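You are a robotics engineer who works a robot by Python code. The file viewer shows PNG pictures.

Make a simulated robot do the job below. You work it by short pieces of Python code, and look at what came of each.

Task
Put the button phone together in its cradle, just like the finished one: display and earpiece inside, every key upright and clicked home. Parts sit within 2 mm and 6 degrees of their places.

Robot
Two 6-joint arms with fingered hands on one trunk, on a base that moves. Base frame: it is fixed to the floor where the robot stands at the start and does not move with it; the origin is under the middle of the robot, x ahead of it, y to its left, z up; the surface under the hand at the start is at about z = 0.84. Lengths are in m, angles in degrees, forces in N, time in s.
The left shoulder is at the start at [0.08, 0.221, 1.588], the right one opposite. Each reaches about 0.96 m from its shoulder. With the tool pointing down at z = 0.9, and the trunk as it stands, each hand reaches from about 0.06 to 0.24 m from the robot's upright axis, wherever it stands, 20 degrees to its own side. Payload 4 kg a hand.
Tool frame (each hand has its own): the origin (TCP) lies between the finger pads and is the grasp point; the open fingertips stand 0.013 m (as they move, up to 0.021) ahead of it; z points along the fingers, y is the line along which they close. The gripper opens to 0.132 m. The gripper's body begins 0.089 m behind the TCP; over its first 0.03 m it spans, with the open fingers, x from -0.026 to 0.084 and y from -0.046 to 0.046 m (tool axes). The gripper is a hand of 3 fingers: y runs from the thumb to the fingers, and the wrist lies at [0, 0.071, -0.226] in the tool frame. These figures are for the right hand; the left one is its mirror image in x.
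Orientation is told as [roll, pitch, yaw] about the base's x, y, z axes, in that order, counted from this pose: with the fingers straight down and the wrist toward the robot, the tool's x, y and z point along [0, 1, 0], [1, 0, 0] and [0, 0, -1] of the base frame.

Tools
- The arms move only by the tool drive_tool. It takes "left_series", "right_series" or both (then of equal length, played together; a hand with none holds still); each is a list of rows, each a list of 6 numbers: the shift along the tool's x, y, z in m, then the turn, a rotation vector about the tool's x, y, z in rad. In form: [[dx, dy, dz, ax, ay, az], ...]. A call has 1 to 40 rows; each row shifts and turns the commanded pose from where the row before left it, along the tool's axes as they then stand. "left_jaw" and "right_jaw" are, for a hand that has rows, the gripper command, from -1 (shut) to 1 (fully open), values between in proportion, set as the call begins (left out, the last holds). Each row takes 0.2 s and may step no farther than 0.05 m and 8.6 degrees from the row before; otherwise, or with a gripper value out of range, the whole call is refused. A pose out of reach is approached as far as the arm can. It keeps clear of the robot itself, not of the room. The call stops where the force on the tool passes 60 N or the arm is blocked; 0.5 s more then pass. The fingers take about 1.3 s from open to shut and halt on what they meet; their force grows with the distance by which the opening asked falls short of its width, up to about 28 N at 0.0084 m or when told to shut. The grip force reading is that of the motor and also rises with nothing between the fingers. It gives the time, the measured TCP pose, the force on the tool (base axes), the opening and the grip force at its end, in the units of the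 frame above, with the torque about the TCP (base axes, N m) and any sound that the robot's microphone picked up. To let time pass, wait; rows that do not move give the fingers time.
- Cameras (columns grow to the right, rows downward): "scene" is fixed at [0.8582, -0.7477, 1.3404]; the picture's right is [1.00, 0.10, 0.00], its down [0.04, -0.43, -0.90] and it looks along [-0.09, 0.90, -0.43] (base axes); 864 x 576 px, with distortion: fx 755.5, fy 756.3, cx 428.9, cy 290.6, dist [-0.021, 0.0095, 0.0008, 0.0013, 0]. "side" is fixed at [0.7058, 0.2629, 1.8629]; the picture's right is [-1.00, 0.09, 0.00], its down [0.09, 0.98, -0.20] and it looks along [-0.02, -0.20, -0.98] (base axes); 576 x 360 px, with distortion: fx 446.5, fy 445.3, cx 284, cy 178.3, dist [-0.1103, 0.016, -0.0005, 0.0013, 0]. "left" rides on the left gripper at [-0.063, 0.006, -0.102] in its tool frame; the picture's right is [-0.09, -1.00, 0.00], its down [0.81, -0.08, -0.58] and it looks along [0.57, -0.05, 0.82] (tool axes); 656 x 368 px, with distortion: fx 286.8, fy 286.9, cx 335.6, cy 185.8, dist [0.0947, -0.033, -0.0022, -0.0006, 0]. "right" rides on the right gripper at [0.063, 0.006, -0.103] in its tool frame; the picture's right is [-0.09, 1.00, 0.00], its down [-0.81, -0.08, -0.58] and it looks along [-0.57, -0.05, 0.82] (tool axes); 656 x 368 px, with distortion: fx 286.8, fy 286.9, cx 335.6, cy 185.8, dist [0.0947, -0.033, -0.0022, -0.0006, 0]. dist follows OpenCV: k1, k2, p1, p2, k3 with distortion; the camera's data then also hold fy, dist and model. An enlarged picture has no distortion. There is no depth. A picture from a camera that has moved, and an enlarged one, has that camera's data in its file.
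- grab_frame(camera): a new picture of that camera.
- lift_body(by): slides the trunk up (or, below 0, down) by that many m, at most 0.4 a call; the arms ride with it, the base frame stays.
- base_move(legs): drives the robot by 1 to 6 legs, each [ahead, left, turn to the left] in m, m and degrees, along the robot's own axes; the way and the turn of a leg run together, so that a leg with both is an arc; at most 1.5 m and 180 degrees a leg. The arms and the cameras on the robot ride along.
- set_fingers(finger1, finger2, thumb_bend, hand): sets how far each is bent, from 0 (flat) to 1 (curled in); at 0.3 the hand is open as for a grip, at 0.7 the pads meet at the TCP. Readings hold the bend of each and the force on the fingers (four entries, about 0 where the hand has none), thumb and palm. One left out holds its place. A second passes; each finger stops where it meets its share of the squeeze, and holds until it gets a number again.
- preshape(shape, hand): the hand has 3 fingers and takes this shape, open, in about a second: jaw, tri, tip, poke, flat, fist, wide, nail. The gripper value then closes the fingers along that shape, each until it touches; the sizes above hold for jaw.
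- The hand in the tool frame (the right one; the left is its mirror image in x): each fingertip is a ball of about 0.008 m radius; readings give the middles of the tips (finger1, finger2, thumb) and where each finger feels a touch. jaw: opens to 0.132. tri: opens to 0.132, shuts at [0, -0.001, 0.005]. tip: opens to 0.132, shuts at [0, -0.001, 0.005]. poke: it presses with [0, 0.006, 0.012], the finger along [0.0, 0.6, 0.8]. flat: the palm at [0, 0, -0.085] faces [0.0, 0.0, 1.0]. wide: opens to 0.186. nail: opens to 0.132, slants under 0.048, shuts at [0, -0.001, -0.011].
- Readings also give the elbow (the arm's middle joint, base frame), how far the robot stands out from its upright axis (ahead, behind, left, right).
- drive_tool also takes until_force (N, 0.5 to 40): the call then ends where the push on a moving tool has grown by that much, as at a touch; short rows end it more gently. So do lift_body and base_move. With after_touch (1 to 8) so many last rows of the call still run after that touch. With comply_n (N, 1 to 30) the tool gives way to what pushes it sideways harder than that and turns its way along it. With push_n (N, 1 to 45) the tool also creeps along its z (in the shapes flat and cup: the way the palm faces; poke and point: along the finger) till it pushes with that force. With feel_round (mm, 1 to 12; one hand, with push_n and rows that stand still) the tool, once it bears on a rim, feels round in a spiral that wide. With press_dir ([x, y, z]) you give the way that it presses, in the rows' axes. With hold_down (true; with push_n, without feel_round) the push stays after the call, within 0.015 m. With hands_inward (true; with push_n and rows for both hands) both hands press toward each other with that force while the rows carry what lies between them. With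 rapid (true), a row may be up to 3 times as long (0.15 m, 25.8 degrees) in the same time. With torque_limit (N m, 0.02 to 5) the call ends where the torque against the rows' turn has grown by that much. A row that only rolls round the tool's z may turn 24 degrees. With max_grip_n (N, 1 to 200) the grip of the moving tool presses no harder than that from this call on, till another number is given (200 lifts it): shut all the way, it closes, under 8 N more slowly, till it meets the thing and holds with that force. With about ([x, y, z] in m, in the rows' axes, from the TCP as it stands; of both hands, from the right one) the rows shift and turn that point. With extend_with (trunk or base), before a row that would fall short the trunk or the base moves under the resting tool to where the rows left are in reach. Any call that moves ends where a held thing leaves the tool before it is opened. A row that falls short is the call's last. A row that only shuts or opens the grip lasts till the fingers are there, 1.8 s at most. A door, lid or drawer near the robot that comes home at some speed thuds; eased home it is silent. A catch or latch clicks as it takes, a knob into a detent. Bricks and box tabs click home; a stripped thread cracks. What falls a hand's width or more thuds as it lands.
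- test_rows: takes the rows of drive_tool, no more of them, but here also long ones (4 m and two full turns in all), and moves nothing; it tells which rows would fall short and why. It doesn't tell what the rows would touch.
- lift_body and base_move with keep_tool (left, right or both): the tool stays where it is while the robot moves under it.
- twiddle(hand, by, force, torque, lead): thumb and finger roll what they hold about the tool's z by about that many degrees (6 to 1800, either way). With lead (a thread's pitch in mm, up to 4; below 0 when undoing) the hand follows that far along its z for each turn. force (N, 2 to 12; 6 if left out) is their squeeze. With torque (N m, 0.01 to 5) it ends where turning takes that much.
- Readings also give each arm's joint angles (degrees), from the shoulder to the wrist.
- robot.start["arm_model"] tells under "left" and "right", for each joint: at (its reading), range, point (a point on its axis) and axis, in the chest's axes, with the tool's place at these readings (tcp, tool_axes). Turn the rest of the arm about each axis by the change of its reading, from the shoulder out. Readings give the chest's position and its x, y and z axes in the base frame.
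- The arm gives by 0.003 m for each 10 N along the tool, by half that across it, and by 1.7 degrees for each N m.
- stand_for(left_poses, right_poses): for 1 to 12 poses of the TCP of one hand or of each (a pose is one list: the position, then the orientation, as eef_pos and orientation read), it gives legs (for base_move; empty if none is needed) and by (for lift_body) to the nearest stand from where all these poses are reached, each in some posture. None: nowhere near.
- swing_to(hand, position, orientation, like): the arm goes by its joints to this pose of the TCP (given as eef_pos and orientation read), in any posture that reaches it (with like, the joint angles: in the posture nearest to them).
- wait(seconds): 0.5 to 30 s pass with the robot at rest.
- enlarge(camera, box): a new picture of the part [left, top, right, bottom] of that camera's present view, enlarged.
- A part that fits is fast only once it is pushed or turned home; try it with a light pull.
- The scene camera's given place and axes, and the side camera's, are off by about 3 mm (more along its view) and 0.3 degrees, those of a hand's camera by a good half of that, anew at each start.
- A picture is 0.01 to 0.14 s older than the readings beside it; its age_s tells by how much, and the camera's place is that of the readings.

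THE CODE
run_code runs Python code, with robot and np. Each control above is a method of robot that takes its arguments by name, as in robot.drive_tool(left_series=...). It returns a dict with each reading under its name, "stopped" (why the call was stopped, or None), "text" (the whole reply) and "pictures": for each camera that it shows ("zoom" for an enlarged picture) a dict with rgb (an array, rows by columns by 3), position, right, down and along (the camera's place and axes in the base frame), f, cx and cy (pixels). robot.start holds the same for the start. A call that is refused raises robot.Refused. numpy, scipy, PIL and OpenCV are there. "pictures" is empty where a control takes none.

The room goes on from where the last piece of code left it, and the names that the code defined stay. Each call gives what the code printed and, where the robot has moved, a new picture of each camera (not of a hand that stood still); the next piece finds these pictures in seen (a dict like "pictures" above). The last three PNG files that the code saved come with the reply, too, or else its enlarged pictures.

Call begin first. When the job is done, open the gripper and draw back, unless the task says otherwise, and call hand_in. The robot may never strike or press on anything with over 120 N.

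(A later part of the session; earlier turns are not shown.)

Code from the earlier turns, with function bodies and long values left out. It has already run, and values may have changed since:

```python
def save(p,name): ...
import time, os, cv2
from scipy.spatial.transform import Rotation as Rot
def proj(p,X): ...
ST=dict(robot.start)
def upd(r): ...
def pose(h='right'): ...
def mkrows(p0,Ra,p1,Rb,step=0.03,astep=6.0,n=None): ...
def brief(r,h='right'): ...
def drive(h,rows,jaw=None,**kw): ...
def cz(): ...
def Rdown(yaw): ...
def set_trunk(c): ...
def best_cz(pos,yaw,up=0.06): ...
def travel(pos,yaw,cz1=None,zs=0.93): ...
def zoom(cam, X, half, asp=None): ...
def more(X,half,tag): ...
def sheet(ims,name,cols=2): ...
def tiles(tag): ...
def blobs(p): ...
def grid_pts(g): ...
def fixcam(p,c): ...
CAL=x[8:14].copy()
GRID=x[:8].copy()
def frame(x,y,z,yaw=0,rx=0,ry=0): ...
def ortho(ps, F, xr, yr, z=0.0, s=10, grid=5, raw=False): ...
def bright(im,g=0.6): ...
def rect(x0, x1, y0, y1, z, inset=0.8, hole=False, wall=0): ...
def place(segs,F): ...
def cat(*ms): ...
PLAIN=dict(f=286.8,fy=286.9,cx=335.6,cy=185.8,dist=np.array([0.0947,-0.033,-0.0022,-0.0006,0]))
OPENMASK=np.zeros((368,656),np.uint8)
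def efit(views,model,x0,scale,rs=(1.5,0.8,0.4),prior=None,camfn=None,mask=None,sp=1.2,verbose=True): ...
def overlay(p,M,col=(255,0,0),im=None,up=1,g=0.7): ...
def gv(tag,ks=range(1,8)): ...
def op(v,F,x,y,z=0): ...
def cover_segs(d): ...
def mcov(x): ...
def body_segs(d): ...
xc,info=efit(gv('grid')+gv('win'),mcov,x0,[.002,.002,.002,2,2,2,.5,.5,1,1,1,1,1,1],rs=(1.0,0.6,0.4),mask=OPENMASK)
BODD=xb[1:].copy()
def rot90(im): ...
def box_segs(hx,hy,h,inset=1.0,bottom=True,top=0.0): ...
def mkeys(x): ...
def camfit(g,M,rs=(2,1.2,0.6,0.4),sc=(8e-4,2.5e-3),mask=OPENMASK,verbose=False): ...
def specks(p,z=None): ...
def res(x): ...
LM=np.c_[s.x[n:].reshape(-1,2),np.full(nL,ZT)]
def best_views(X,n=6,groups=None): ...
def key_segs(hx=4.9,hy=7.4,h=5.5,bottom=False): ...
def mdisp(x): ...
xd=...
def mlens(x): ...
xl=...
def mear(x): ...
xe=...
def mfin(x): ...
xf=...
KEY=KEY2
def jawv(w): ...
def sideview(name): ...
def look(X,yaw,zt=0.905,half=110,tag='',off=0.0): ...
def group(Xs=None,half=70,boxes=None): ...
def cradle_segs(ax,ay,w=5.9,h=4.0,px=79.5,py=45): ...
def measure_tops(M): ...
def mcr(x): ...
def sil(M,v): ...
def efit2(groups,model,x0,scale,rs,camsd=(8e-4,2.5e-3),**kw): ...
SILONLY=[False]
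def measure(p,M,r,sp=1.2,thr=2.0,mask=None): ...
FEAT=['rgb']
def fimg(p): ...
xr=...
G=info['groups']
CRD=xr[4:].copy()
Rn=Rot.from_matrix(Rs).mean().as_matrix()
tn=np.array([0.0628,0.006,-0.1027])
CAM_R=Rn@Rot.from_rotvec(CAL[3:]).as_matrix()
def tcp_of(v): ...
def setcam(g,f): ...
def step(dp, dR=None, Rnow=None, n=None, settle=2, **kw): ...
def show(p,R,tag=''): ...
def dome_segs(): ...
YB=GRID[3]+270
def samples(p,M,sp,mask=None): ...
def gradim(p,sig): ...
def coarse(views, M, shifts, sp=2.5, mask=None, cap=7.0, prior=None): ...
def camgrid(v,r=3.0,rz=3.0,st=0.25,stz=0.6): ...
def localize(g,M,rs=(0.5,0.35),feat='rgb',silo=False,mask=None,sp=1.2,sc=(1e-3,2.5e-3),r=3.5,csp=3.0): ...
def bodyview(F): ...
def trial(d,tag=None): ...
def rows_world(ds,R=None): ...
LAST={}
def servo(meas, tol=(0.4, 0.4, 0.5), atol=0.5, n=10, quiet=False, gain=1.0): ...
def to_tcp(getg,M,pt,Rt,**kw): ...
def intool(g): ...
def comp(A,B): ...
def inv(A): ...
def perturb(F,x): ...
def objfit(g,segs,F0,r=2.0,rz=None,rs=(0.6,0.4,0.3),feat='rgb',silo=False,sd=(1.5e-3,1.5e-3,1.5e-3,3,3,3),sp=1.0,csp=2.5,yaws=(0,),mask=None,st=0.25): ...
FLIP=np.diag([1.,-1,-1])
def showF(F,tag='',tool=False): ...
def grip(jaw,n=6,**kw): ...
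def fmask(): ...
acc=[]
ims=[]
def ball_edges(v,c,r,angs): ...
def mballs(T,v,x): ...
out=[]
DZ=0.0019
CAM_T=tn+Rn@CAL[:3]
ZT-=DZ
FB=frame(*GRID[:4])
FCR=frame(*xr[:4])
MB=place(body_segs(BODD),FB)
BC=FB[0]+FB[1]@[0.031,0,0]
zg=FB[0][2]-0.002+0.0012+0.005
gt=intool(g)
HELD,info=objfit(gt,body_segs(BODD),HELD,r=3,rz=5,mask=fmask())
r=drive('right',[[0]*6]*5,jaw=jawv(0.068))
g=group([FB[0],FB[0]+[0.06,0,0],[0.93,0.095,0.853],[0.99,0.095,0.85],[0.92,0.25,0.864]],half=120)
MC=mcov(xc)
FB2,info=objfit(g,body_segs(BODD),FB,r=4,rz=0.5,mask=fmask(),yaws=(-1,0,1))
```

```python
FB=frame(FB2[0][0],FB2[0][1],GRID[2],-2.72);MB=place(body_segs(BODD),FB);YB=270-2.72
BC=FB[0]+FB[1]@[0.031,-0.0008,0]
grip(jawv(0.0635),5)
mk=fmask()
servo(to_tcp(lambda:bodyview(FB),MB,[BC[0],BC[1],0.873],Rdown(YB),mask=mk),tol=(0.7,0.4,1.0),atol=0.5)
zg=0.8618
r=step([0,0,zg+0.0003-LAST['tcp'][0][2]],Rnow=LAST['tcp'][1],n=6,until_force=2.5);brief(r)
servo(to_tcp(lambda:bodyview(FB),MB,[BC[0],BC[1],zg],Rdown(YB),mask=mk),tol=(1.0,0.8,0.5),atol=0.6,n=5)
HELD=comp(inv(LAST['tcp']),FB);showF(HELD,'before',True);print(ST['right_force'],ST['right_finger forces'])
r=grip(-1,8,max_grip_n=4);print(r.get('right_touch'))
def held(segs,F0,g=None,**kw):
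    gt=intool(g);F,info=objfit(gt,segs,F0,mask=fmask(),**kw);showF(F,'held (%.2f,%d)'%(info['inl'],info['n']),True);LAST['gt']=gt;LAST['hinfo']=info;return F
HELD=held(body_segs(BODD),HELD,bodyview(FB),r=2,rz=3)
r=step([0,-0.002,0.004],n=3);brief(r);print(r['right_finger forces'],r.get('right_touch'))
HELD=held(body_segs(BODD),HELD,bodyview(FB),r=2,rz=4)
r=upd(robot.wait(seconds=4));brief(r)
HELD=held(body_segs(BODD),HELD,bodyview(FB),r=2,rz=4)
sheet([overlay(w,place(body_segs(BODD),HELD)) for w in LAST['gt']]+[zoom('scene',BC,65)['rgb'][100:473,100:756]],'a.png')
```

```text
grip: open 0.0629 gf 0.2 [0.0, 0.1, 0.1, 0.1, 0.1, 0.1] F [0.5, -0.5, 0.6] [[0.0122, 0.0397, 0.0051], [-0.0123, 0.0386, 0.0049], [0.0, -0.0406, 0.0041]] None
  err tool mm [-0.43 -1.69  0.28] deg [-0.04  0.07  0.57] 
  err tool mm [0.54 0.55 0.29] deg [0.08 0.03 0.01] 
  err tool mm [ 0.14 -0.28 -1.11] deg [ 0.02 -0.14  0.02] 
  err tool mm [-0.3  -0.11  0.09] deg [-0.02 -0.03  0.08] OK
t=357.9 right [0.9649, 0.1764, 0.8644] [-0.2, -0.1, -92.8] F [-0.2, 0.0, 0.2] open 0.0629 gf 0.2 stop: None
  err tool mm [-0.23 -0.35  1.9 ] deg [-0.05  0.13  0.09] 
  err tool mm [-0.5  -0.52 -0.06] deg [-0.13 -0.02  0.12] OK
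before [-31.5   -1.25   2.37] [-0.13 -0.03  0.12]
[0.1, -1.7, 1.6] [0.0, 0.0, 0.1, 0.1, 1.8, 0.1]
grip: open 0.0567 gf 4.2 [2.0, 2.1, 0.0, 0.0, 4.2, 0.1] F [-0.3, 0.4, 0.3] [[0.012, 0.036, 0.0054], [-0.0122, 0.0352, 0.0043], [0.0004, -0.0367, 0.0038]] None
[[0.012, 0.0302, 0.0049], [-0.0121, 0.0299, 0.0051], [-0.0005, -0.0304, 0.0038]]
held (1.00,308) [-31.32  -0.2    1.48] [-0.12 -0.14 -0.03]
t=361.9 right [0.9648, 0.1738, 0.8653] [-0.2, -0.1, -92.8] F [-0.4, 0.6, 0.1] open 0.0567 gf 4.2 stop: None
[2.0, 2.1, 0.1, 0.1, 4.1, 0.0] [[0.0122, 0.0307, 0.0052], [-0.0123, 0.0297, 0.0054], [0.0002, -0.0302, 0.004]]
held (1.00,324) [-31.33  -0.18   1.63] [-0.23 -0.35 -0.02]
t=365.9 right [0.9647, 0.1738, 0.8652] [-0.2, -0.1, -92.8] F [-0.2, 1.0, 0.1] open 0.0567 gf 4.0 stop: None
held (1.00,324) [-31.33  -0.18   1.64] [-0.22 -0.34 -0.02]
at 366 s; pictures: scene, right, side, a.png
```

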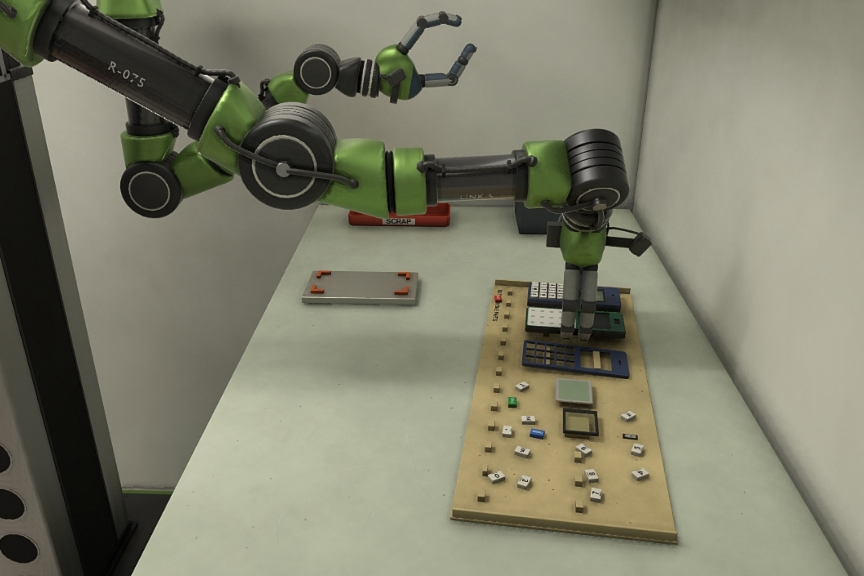

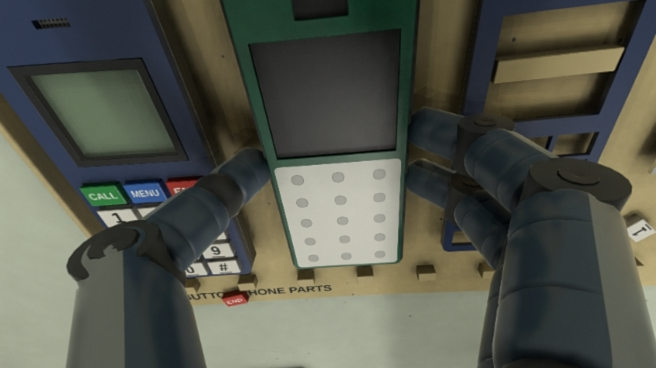

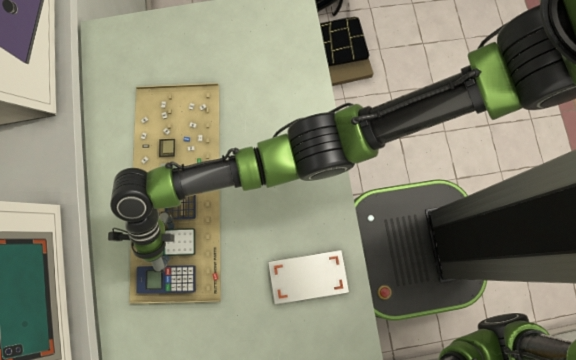

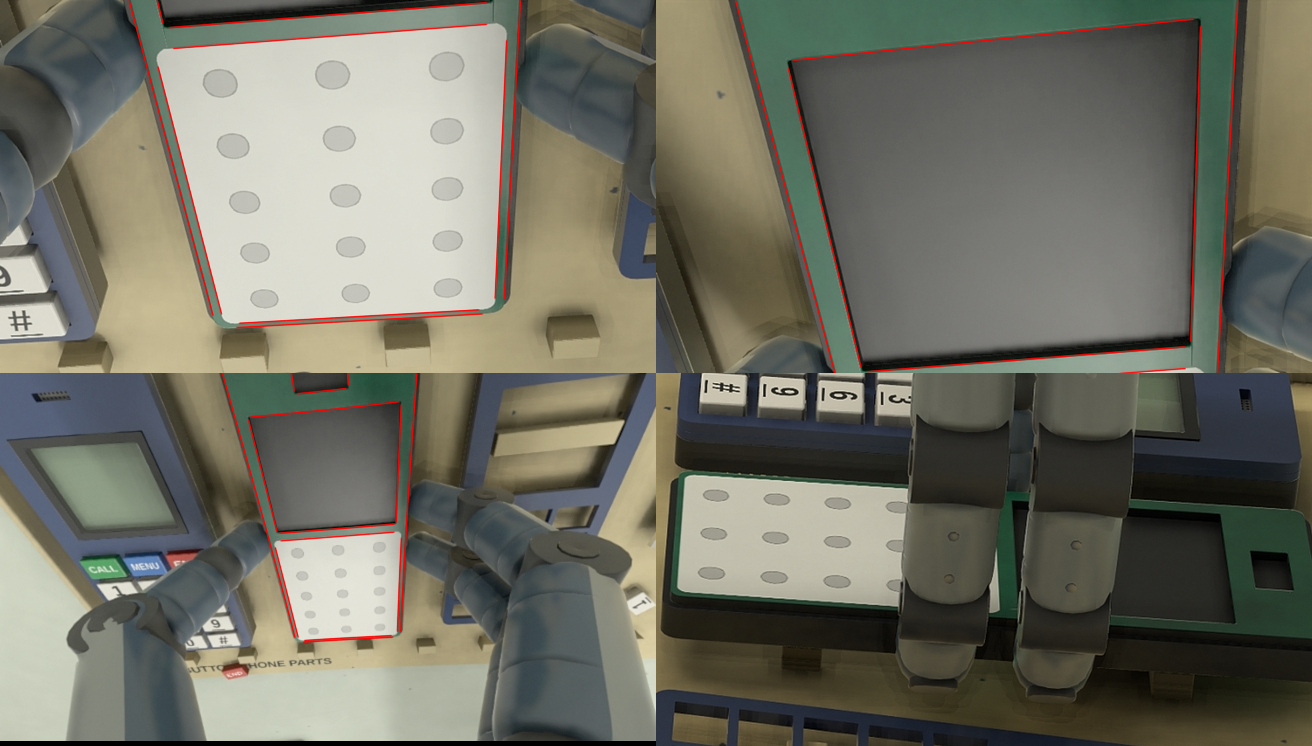

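```python
r=step([0,-0.0015,0],n=2)
r=step([0,0,-0.007],n=7,settle=0,until_force=1.5);brief(r)
grip(jawv(0.063),6)
HELD=held(body_segs(BODD),HELD,bodyview(FB),r=2,rz=2)
def rel_servo(segs,getg,target,F0,tol,atol=0.6,n=6,**kw):
    # bring the tool to where the (resting) object has pose `target` in the tool frame
    st={'F':F0}
    def meas():
        F=held(segs,st['F'],getg(),**kw);R=pose()[1]
        if LAST['hinfo']['inl']<0.55: raise RuntimeError('fit')
        Dl=comp(F,inv(target));st['F']=target;LAST['rel']=F
        return R@Dl[0],R@Dl[1]@R.T,R
    return servo(meas,tol,atol,n,quiet=True)
tgt=(np.array([-0.031,0,0.0041]),FLIP.copy())
rel_servo(body_segs(BODD),lambda:bodyview(FB),tgt,HELD,(1.2,0.7,0.35),r=2.5,rz=2.5)
r=grip(-1,8,max_grip_n=3);print(r.get('right_touch'))
HELD=held(body_segs(BODD),LAST['rel'],bodyview(FB),r=2,rz=3)
r=step([0,0,0.004],n=3);brief(r);print(r['right_finger forces'],r.get('right_touch'))
HELD=held(body_segs(BODD),HELD,bodyview(FB),r=2,rz=4)
r=upd(robot.wait(seconds=5));brief(r)
HELD=held(body_segs(BODD),HELD,bodyview(FB),r=2,rz=4)
sheet([overlay(w,place(body_segs(BODD),HELD)) for w in LAST['gt']]+[zoom('scene',BC,65)['rgb'][100:473,100:756]],'a.png')
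```

```text
t=368.6 right [0.9658, 0.1738, 0.8612] [-0.2, -0.1, -92.8] F [-1.3, -0.7, -0.5] open 0.0567 gf 4.1 stop: stopped in row 7 (right hand): the force on the tool changed by as much as was asked; the commanded pose now lies on the row's line, as far along as the tool got
grip: open 0.0623 gf 0.1 [0.1, 0.0, 0.0, 0.1, 0.0, 0.0] F [-0.4, 0.3, 0.4] [[0.0112, 0.0394, 0.0053], [-0.0121, 0.0383, 0.0047], [-0.0003, -0.0402, 0.0038]] None
held (1.00,327) [-31.57   0.17   0.94] [ 0.04 -0.13  0.03]
held (1.00,327) [-31.57   0.17   0.94] [ 0.04 -0.14  0.03]
held (1.00,342) [-30.72   0.28   4.65] [ 0.05 -0.09  0.01]
held (1.00,339) [-30.89  -0.32   4.53] [ 0.04 -0.13  0.03]
held (1.00,339) [-31.35  -0.24   3.41] [ 0.05 -0.16  0.04]
held (1.00,343) [-30.84  -0.08   4.84] [ 0.05 -0.09  0.02]
held (1.00,340) [-30.73  -0.1    4.74] [ 0.04 -0.14  0.04]
  err tool mm [ 0.26 -0.11  0.56] deg [ 0.03 -0.14  0.04] 
grip: open 0.056 gf 2.9 [1.6, 1.7, 0.0, 0.0, 3.0, 0.0] F [-0.5, 0.1, 2.4] [[0.0122, 0.0361, 0.0046], [-0.0113, 0.0358, 0.0048], [-0.0003, -0.0377, 0.0038]] None
[[0.0122, 0.0297, 0.0067], [-0.0113, 0.0294, 0.0069], [0.0003, -0.0298, 0.0069]]
held (1.00,341) [-30.91   0.17   4.7 ] [ 0.06 -0.12  0.04]
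t=377.5 right [0.9634, 0.1731, 0.8673] [-0.2, -0.1, -92.8] F [1.0, -1.8, 0.2] open 0.0535 gf 2.4 stop: None
[1.2, 1.5, 0.0, 0.0, 2.1, 0.0] [[0.0115, 0.0282, 0.0069], [-0.012, 0.0278, 0.0076], [-0.0001, -0.0297, 0.0089]]
held (1.00,337) [-30.8   -1.6    6.72] [-3.94 -0.07  0.09]
t=382.5 right [0.9633, 0.1733, 0.8674] [-0.2, 0.0, -92.8] F [-0.2, -0.1, 1.3] open 0.0532 gf 2.9 stop: None
held (0.99,338) [-30.78  -1.59   6.9 ] [-3.95 -0.09  0.04]
at 383 s; pictures: scene, right, side, a.png
```

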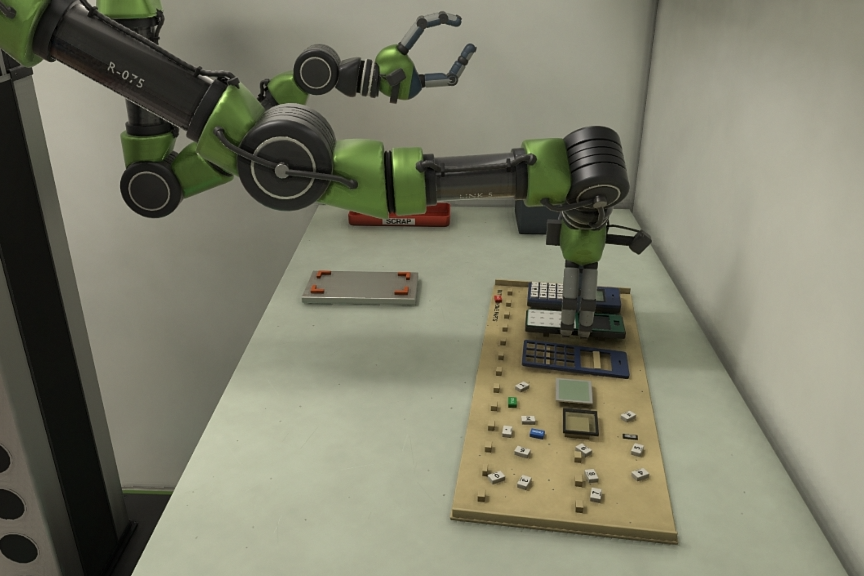

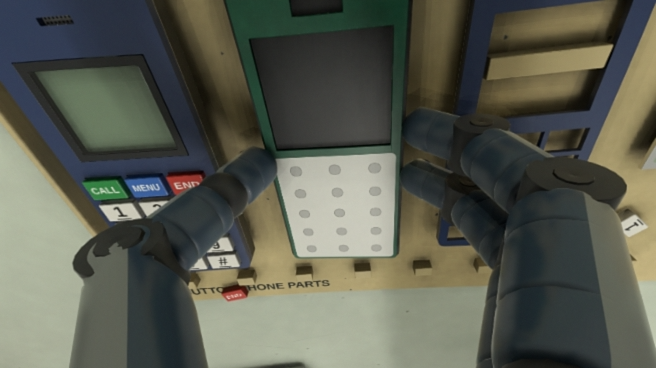

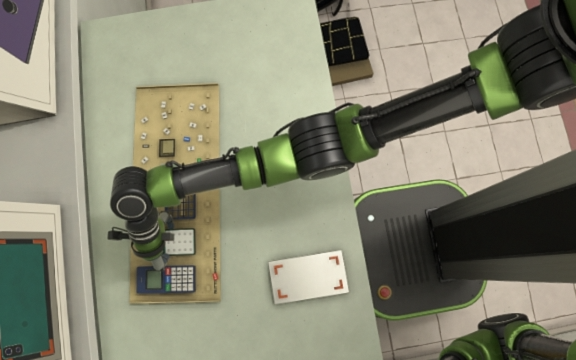

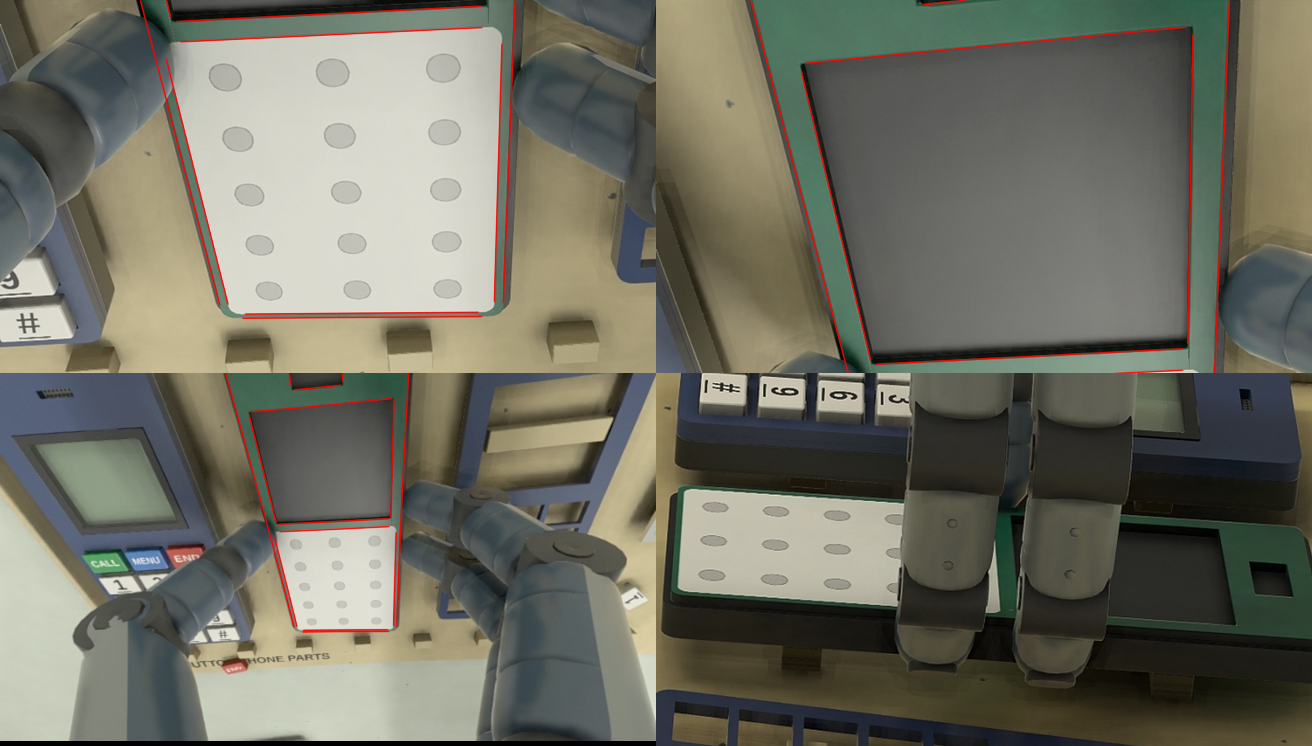

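```python
r=step([0,0,-0.003],n=3)
grip(jawv(0.058),6);grip(jawv(0.064),5)
HELD=held(body_segs(BODD),(np.array([-0.031,-0.001,0.0045]),FLIP.copy()),bodyview(FB),r=3,rz=3)
tgt=(np.array([-0.031,-0.0003,0.0021]),FLIP.copy())
rel_servo(body_segs(BODD),lambda:bodyview(FB),tgt,HELD,(1.2,0.7,0.4),r=2.5,rz=2.5,n=8)
r=grip(-1,8,max_grip_n=4.5);print(r.get('right_touch'))
HELD=held(body_segs(BODD),LAST['rel'],bodyview(FB),r=2,rz=3)
r=step([0,0,0.004],n=3);brief(r);print(r['right_finger forces'],r.get('right_touch'))
HELD=held(body_segs(BODD),HELD,bodyview(FB),r=2,rz=4)
r=upd(robot.wait(seconds=5));brief(r)
HELD=held(body_segs(BODD),HELD,bodyview(FB),r=2,rz=4)
sheet([overlay(w,place(body_segs(BODD),HELD)) for w in LAST['gt']]+[zoom('scene',BC,65)['rgb'][100:473,100:756]],'a.png')
```

```text
grip: open 0.0571 gf 0.0 [0.1, 0.1, 0.0, 0.0, 0.3, 0.0] F [-1.1, 0.4, 0.2] [[0.0121, 0.0371, 0.0046], [-0.0128, 0.0376, 0.0043], [0.0, -0.037, 0.0037]] None
grip: open 0.0632 gf 0.0 [0.1, 0.0, 0.1, 0.0, 0.1, 0.0] F [-0.8, 0.2, 0.1] [[0.0123, 0.0389, 0.0047], [-0.0117, 0.0391, 0.0046], [0.0, -0.0406, 0.0042]] None
held (1.00,343) [-31.52  -0.48   7.87] [ 0.04 -0.13  0.27]
held (1.00,343) [-31.52  -0.48   7.87] [ 0.04 -0.13  0.27]
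held (0.85,315) [-30.16  -0.42   0.11] [ 0.5   0.06 -0.01]
held (1.00,329) [-30.67  -0.98   0.83] [-0.43 -0.27  0.29]
held (1.00,316) [-31.12   0.04   1.53] [ 0.01  0.22 -0.21]
held (1.00,326) [-31.45   0.34   2.39] [-0.01  0.22 -0.22]
held (1.00,331) [-31.03  -0.6    2.46] [ 0.02  0.24 -0.22]
held (1.00,314) [-30.39  -0.49   1.36] [ 0.02  0.23 -0.22]
held (1.00,320) [-31.01  -1.19   2.22] [ 0.03  0.23 -0.22]
  err tool mm [-0.01 -0.77  0.25] deg [ 0.04  0.23 -0.22] 
grip: open 0.0563 gf 4.8 [2.0, 2.0, 0.1, 0.1, 4.1, 0.0] F [0.4, 0.2, -0.2] [[0.0114, 0.0365, 0.0044], [-0.0116, 0.0364, 0.0056], [-0.0002, -0.0363, 0.0041]] None
[[0.0118, 0.0303, 0.0052], [-0.0106, 0.0294, 0.0045], [0.0001, -0.0296, 0.0033]]
held (1.00,324) [-31.21  -0.08   1.98] [ 0.51  0.23 -0.24]
t=396.1 right [0.965, 0.1737, 0.8658] [0.2, -0.1, -92.3] F [0.0, 0.5, -0.8] open 0.0563 gf 4.5 stop: None
[2.0, 2.0, 0.0, 0.0, 4.0, 0.1] [[0.0116, 0.0298, 0.0053], [-0.0105, 0.0297, 0.0051], [0.0008, -0.0295, 0.0029]]
held (1.00,330) [-31.24  -0.06   2.31] [ 0.56 -0.24 -0.24]
t=401.1 right [0.965, 0.1737, 0.8659] [0.2, -0.1, -92.3] F [-0.4, 0.3, -1.3] open 0.0563 gf 4.7 stop: None
held (1.00,330) [-31.24  -0.06   2.32] [ 0.58 -0.23 -0.24]
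at 401 s; pictures: scene, right, side, a.png
```

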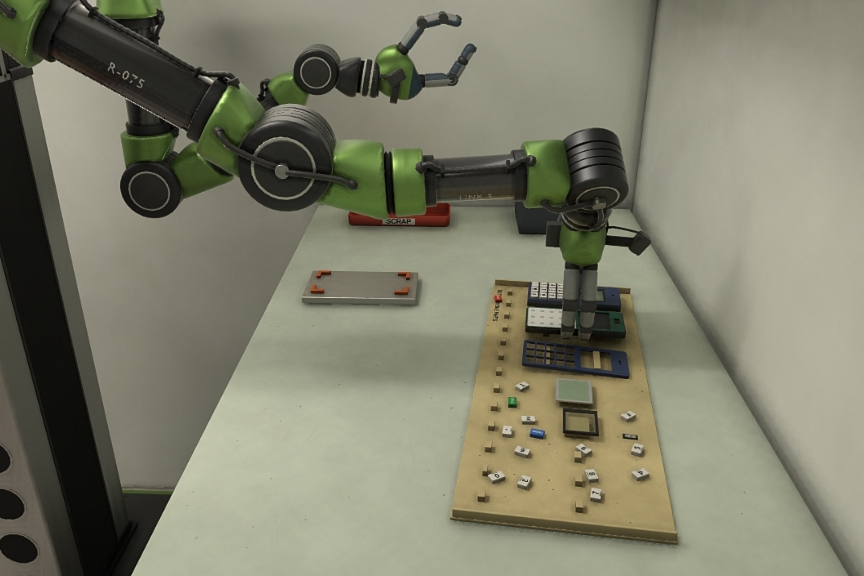

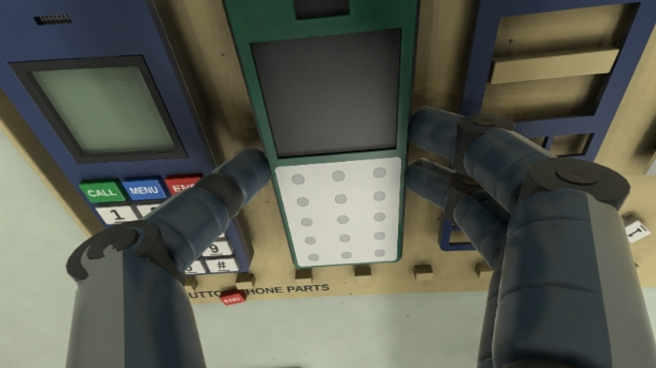

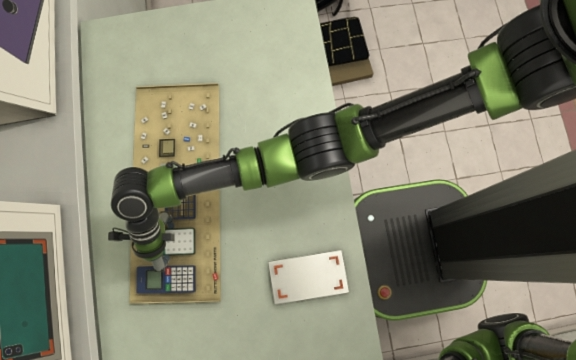

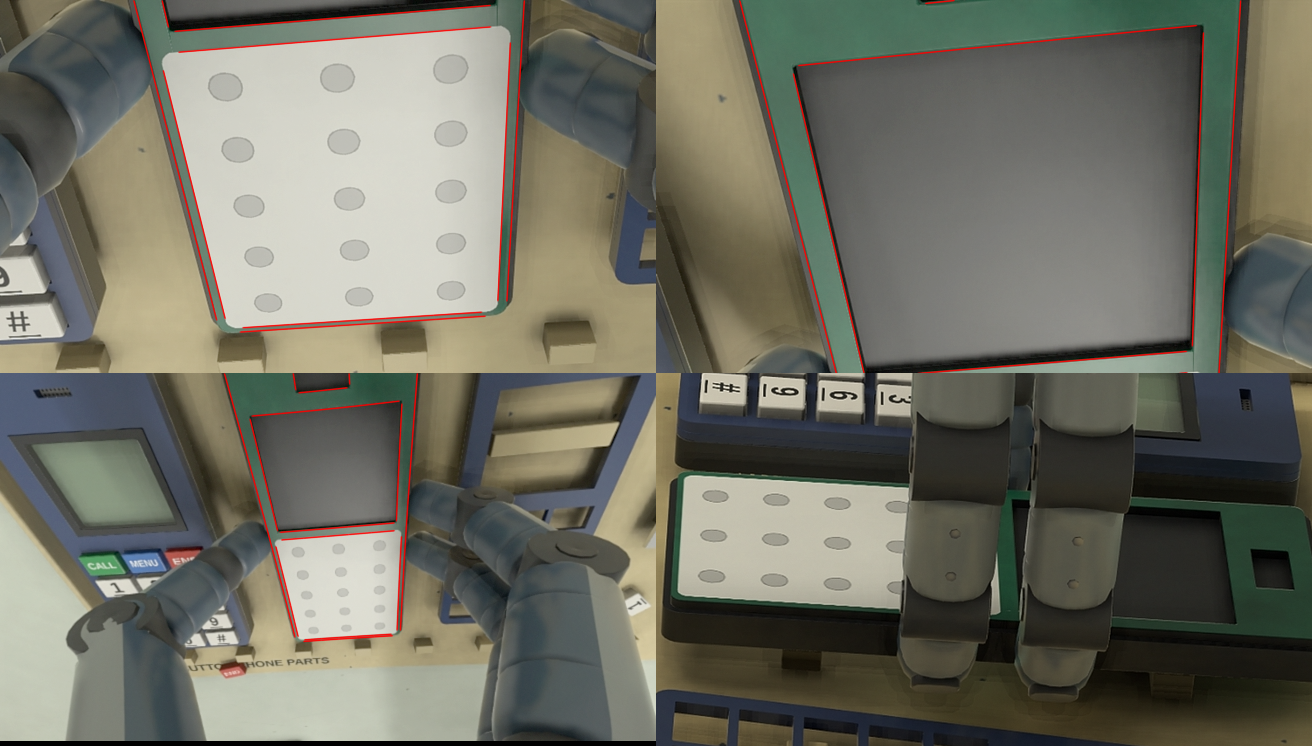

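```python
SPEED=[0.025]
def run_path(path,verbose=True):
    i=1;log=[];sub=int(round(0.025/SPEED[0]))
    while i<len(path):
        if path[i][2]!=path[i-1][2]:
            while i+1<len(path) and path[i+1][2]!=path[i][2]: i+=1
            set_trunk(path[i][2]);log.append('trunk %.2f'%cz());i+=1
        else:
            rows=[];p,R=pose()
            while i<len(path) and path[i][2]==path[i-1][2]:
                Rb=Rdown(path[i][1]);rr=mkrows(p,R,path[i][0],Rb,0.045,8);rows+=mkrows(p,R,path[i][0],Rb,n=len(rr)*sub);p,R=path[i][0],Rb;i+=1
            for a in range(0,len(rows),40):
                r=drive('right',rows[a:a+40])
                if r['stopped'] or any('short' in k for k in r): print(r['text']);raise RuntimeError('move')
            log.append('%d rows'%len(rows))
    if verbose: print(log,ST['right_eef_pos'],ST['right_orientation'],ST['right_joint angles'],'open',ST['right_opening'])
# cradle model with arm ends and plate edges (G holds the refined cradle views, 1.9 mm too high)
FCRo=(FCR[0]+[0,0,DZ],FCR[1]);cv=[w for g in G for w in g[:-1]]
def plate_segs(px,py,pz): return rect(-px,px,-py,py,-pz,1.5,False,10)
xp,info=efit(cv,lambda x:place(plate_segs(*x),FCRo),[80,45,4.3],[1,1,.5],rs=(1.2,0.6,0.4),mask=OPENMASK);print(xp)
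def end_segs(ax,ay,w,h,l):
    s=[]
    for sx in(1,-1):
        for sy in(1,-1):
            for z,wl in((0,0.3),(-h,-h)):
                s.append(((sx*(ax-l),sy*(ay+1),z),(sx*(ax-l),sy*(ay+w-1),z),(-sx,0,0),wl));s.append(((sx*(ax+1),sy*(ay-l),z),(sx*(ax+w-1),sy*(ay-l),z),(0,-sy,0),wl))
    return s
SILONLY[0]=True;FEAT[0]='orange'
xl_,info=efit(cv,lambda x:place(end_segs(*CRD,x[0]),FCRo),[14],[1],rs=(1.0,0.5),mask=OPENMASK,sp=0.6);print(xl_)
SILONLY[0]=False;FEAT[0]='rgb'
CRS=[(a,b,n,(w if w<0 else 0.3)) for a,b,n,w in cradle_segs(*CRD)]+end_segs(*CRD,xl_[0])
YC=270+xr[3]
SPEED[0]=0.0125
step([0,0,0.02],n=4)
T=np.array([FCR[0][0],FCR[0][1],0.885]);c,m=best_cz([T[0],T[1],0.865],YC,0.03);print(c,m)
travel(T,YC,1.45,zs=0.895)
HELD=held(body_segs(BODD),HELD,group(boxes=[[215,0,455,135],[215,135,455,270]]),r=2,rz=3)
```

```text
edges 1274 inliers 0.89
[81.816  46.2705  5.0785]
edges 258 inliers 0.82
[13.766]
1.33 13.991878126885481
['6 rows', 'trunk 1.45', '26 rows'] [0.6518, 0.2803, 0.8866] [-0.1, 0.1, -86.6] [-26.1, 2.8, 0.0, 99.9, 35.6, -83.7, 118.4] open 0.0563
held (0.99,297) [-31.14  -0.11   2.45] [ 0.53 -0.27 -0.22]
at 412 s; pictures: scene, right, left, side, 845_zoom.png, 846_zoom.png
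```

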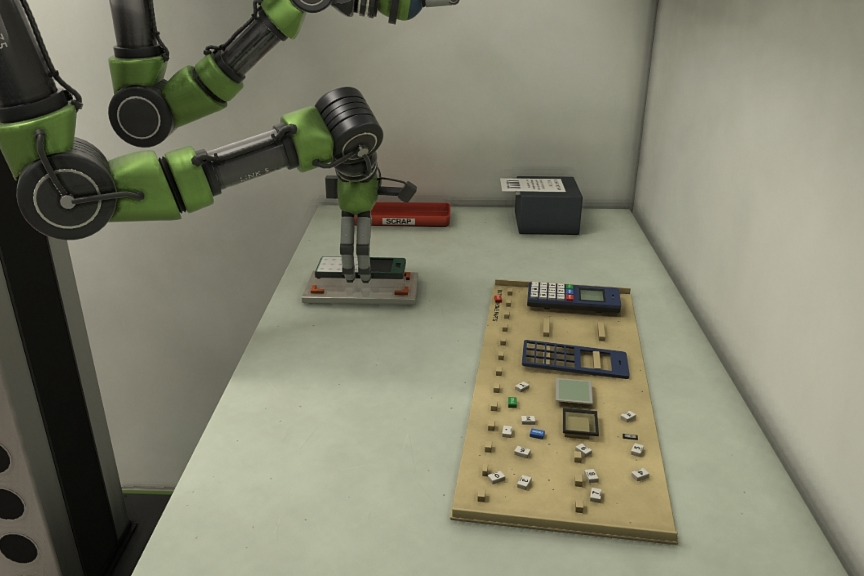

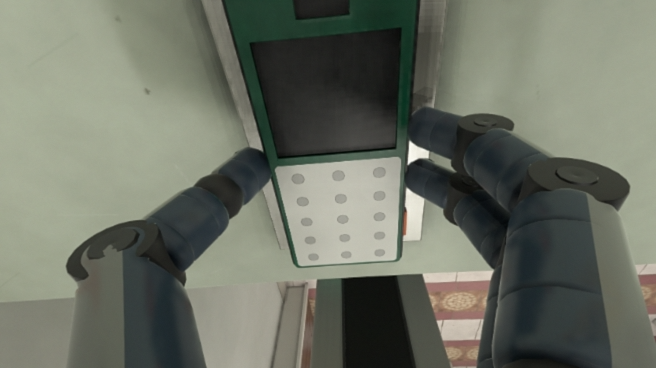

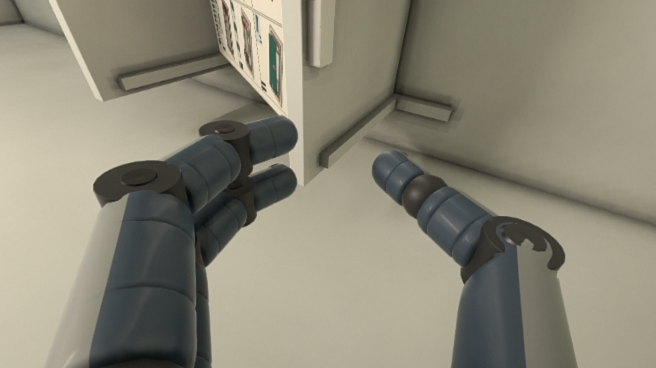

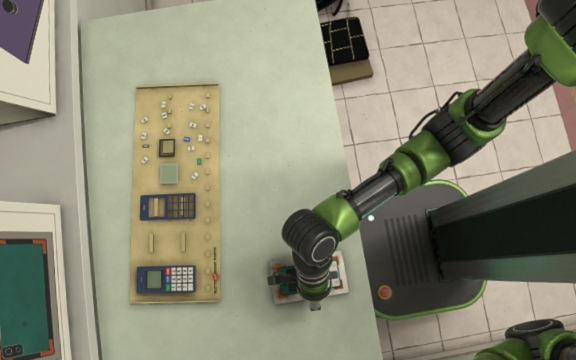

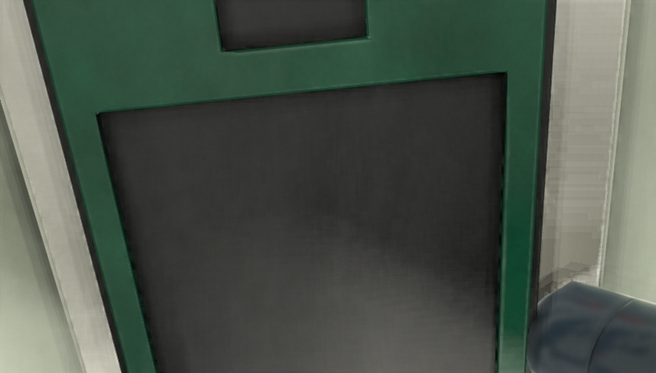

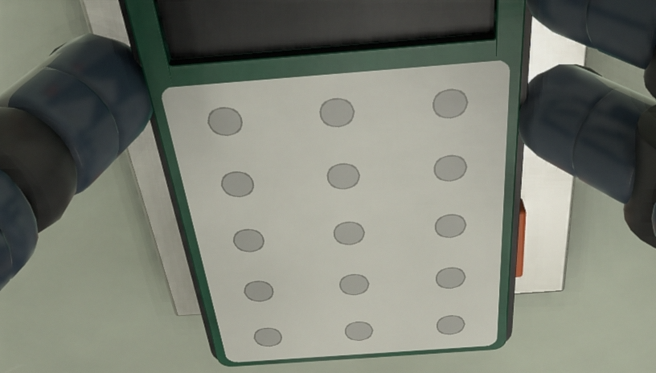

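```python
_fimg1=fimg;_measure2=measure;_samples1=samples;_gradim1=gradim
import contextlib
@contextlib.contextmanager
def vctx(p):
    a,b=FEAT[0],SILONLY[0];FEAT[0]=p.get('feat',a);SILONLY[0]=p.get('silo',b)
    try: yield
    finally: FEAT[0],SILONLY[0]=a,b
def fimg(p):
    with vctx(p): return _fimg1(p)
def gradim(p,s):
    with vctx(p): return _gradim1(p,s)
def measure(p,M,r,sp=1.2,thr=2.0,mask=None):
    with vctx(p):
        if 'sel' not in p: return _measure2(p,M,r,sp,thr,mask)
        k=p['sel'];m=_measure2(p,tuple(a[k] for a in M),r,sp,thr,mask)
        if m is not None: m['si']=k[m['si']]
        return m
def samples(p,M,sp,mask=None):
    with vctx(p): return _samples1(p,M if 'sel' not in p else tuple(a[p['sel']] for a in M),sp,mask)
def boxmask(F,x0,x1,y0,y1,z0,z1,pad=1,m=None):
    q=dict(PLAIN,position=CAM_T,right=CAM_R[:,0],down=CAM_R[:,1],along=CAM_R[:,2])
    L=np.array([[x,y,z] for x in np.linspace(x0,x1,8) for y in np.linspace(y0,y1,4) for z in(z0,z1)])/1000
    uv=proj(q,L@F[1].T+F[0]);o=np.zeros((368,656),np.uint8)
    cv2.fillConvexPoly(o,cv2.convexHull(np.round(uv).astype(np.int32)),1)
    if pad: o=cv2.dilate(o,np.ones((2*pad+1,2*pad+1),np.uint8))
    return o if m is None else o|m
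PLS=plate_segs(*xp);MCR=cat(place(CRS,FCR),place(PLS,FCR))
def cradle_group(g):
    out=[]
    for w in g[:-1]:
        w.setdefault('_fc',{})
        out.append(dict(w,feat='orange',silo=True,sel=np.arange(len(CRS))));out.append(dict(w,sel=np.arange(len(CRS),len(CRS)+len(PLS))))
    return out+[g[-1]]
FBT=comp(FCR,(np.array([-0.0312,0,-0.0045+0.009]),np.eye(3)))   # body (dome frame) when seated
CBOX=[[190,0,470,157],[240,160,460,283]]
def body_meas(dz):
    def meas():
        global HELD
        g=group(boxes=CBOX);gt=intool(g);HELD,i1=objfit(gt,body_segs(BODD),HELD,r=0,mask=fmask(),rs=(0.8,0.4))
        gc=cradle_group(g);info=localize(gc,MCR,mask=boxmask(HELD,-34.5,97,-29.8,29.8,-9,-2,1,fmask()),sp=0.8,csp=1.5,r=2.5,sc=(1e-3,1.5e-3))
        p,R=tcp_of(gc[0]);LAST['g']=gc;LAST['tcp']=(p,R);LAST['info']=info
        Fw=comp((p,R),HELD);rel=comp(inv(FBT),Fw);c=rel[0]+rel[1]@[0.0312,0,0]-[0.0312,0,0]
        print('   body centre off',(c*1000).round(2),Rot.from_matrix(rel[1]).as_euler('xyz',degrees=True).round(2),'fit %.2f %d / %.2f'%(info['inl'],info['n'],i1['inl']),'F',ST['right_force']);LAST['off']=c
        Tg=comp((FBT[0]+[0,0,dz],FBT[1]),inv(HELD));return Tg[0]-p,Tg[1]@R.T,R
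    return meas
r=step([0,0,-0.013],n=5,until_force=2.5);brief(r)
dp,dR,R=body_meas(0.0065)();print(dp*1000)
sheet([overlay(w,MCR,(0,255,255)) for w in LAST['g'][0:4:2]]+[zoom('scene',FCR[0],60)['rgb'][100:473,100:756]],'a.png')
```

```text
t=413.9 right [0.6516, 0.28, 0.8718] [-0.2, 0.1, -86.6] F [-0.8, -0.4, 0.3] open 0.0563 gf 4.8 stop: None
   body centre off [-0.88  0.5   8.1 ] [ 0.82 -0.4  -0.59] fit 0.95 313 / 1.00 F [-0.8, -0.4, 0.3]
[ 0.925  -0.4129 -1.604 ]
at 414 s; pictures: scene, right, side, a.png
```

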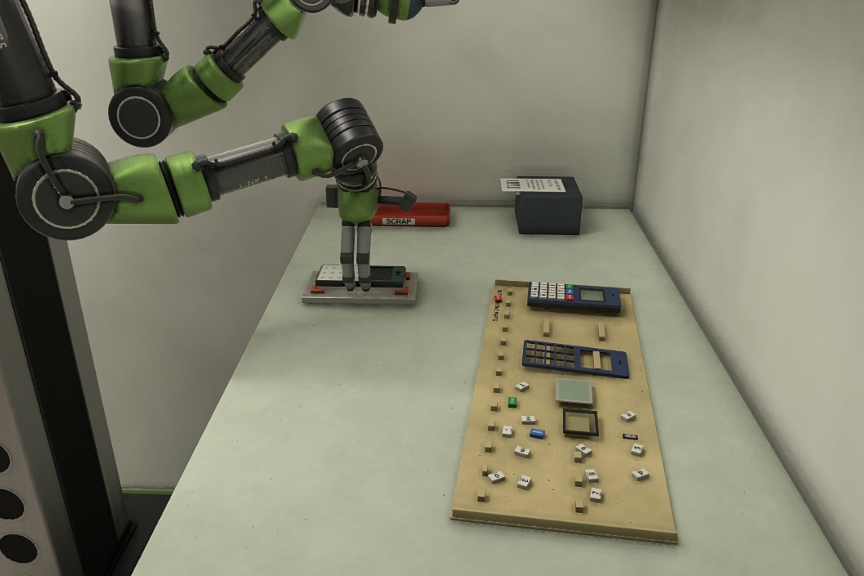

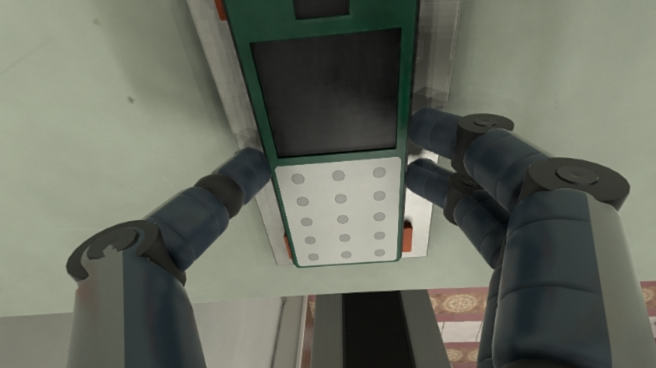

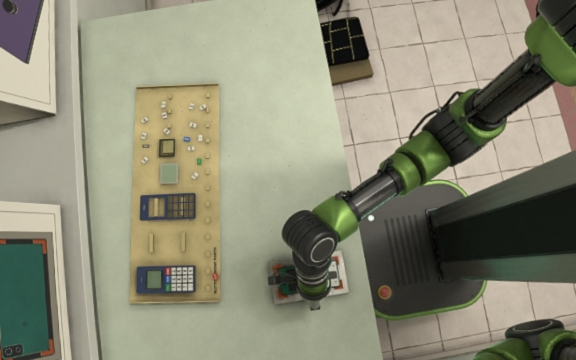

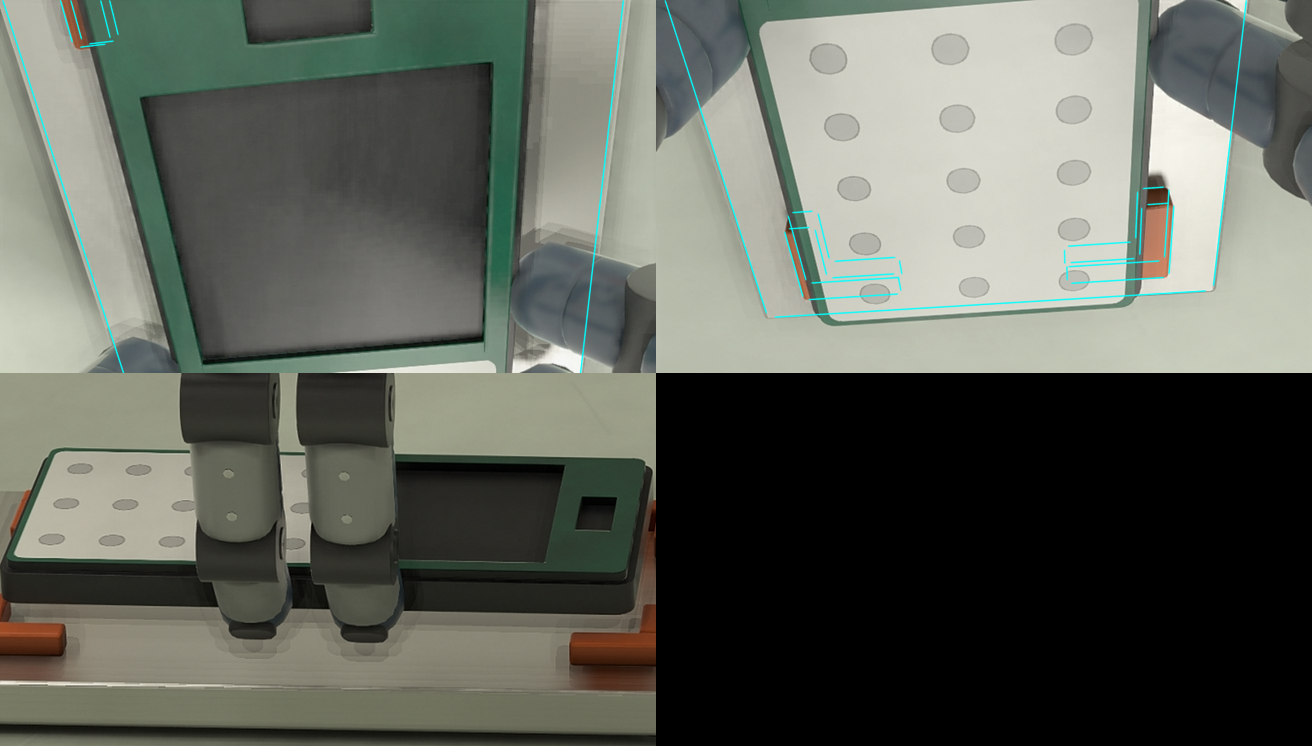

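```python
FBT=comp(FCR,(np.array([-0.03093,0,-0.005+0.009]),np.eye(3)))
def servo(meas,tol=(0.4,0.4,0.5),atol=0.5,n=10,quiet=False,gain=1.0):
    atol=np.broadcast_to(atol,3)
    for i in range(n):
        dp,dR,R=meas();rv=np.degrees(Rot.from_matrix(dR).as_rotvec());dt=R.T@dp*1000
        ok=(np.abs(dt)<np.array(tol)).all() and (np.abs(rv)<atol).all()
        if not quiet or ok or i==n-1: print('  [%d] err tool mm'%i,dt.round(2),'deg',rv.round(2),'OK' if ok else '')
        if ok: return True
        if i==n-1: break
        rv=np.where(np.abs(rv)<atol*0.6,0,rv*0.8)
        r=step(dp*gain,Rot.from_rotvec(np.radians(rv)).as_matrix(),R)
        if r['stopped']: print(r['stopped']);return False
    return False
ok=servo(body_meas(0.0062),tol=(0.25,0.25,0.7),atol=(0.5,0.35,0.2),n=20,quiet=True)
if ok:
    r=step([0,0,-0.004],Rnow=LAST['tcp'][1],n=4,settle=0,until_force=2.0);brief(r);print(r['right_finger forces'],r.get('right_touch'))
    body_meas(0)()
sheet([overlay(w,MCR,(0,255,255)) for w in LAST['g'][0:4:2]],'a.png');save(zoom('scene',FCR[0],65),'b.png')
```

```text
body centre off [-1.15  0.5   8.61] [ 0.81 -0.4  -0.59] fit 0.94 312 / 1.00 F [-0.8, -0.4, 0.3]
   body centre off [0.23 0.1  6.31] [0.2  0.08 0.11] fit 0.95 324 / 1.00 F [-0.3, 0.9, -0.1]
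  [1] err tool mm [-0.23  0.09  0.11] deg [-0.19 -0.09 -0.11] OK
t=415.8 right [0.6532, 0.2781, 0.8665] [-0.3, -0.4, -86.2] F [0.1, -0.6, -0.1] open 0.0563 gf 4.3 stop: None
[2.2, 2.0, 0.0, 0.0, 3.9, 0.0] [[0.0115, 0.0304, 0.0061], [-0.011, 0.0295, 0.0047], [-0.0005, -0.0301, 0.0045]]
   body centre off [0.19 0.13 2.33] [-0.14 -0.99  0.11] fit 0.90 452 / 0.88 F [0.1, -0.6, -0.1]
at 416 s; pictures: scene, right, side, a.png, b.png
```

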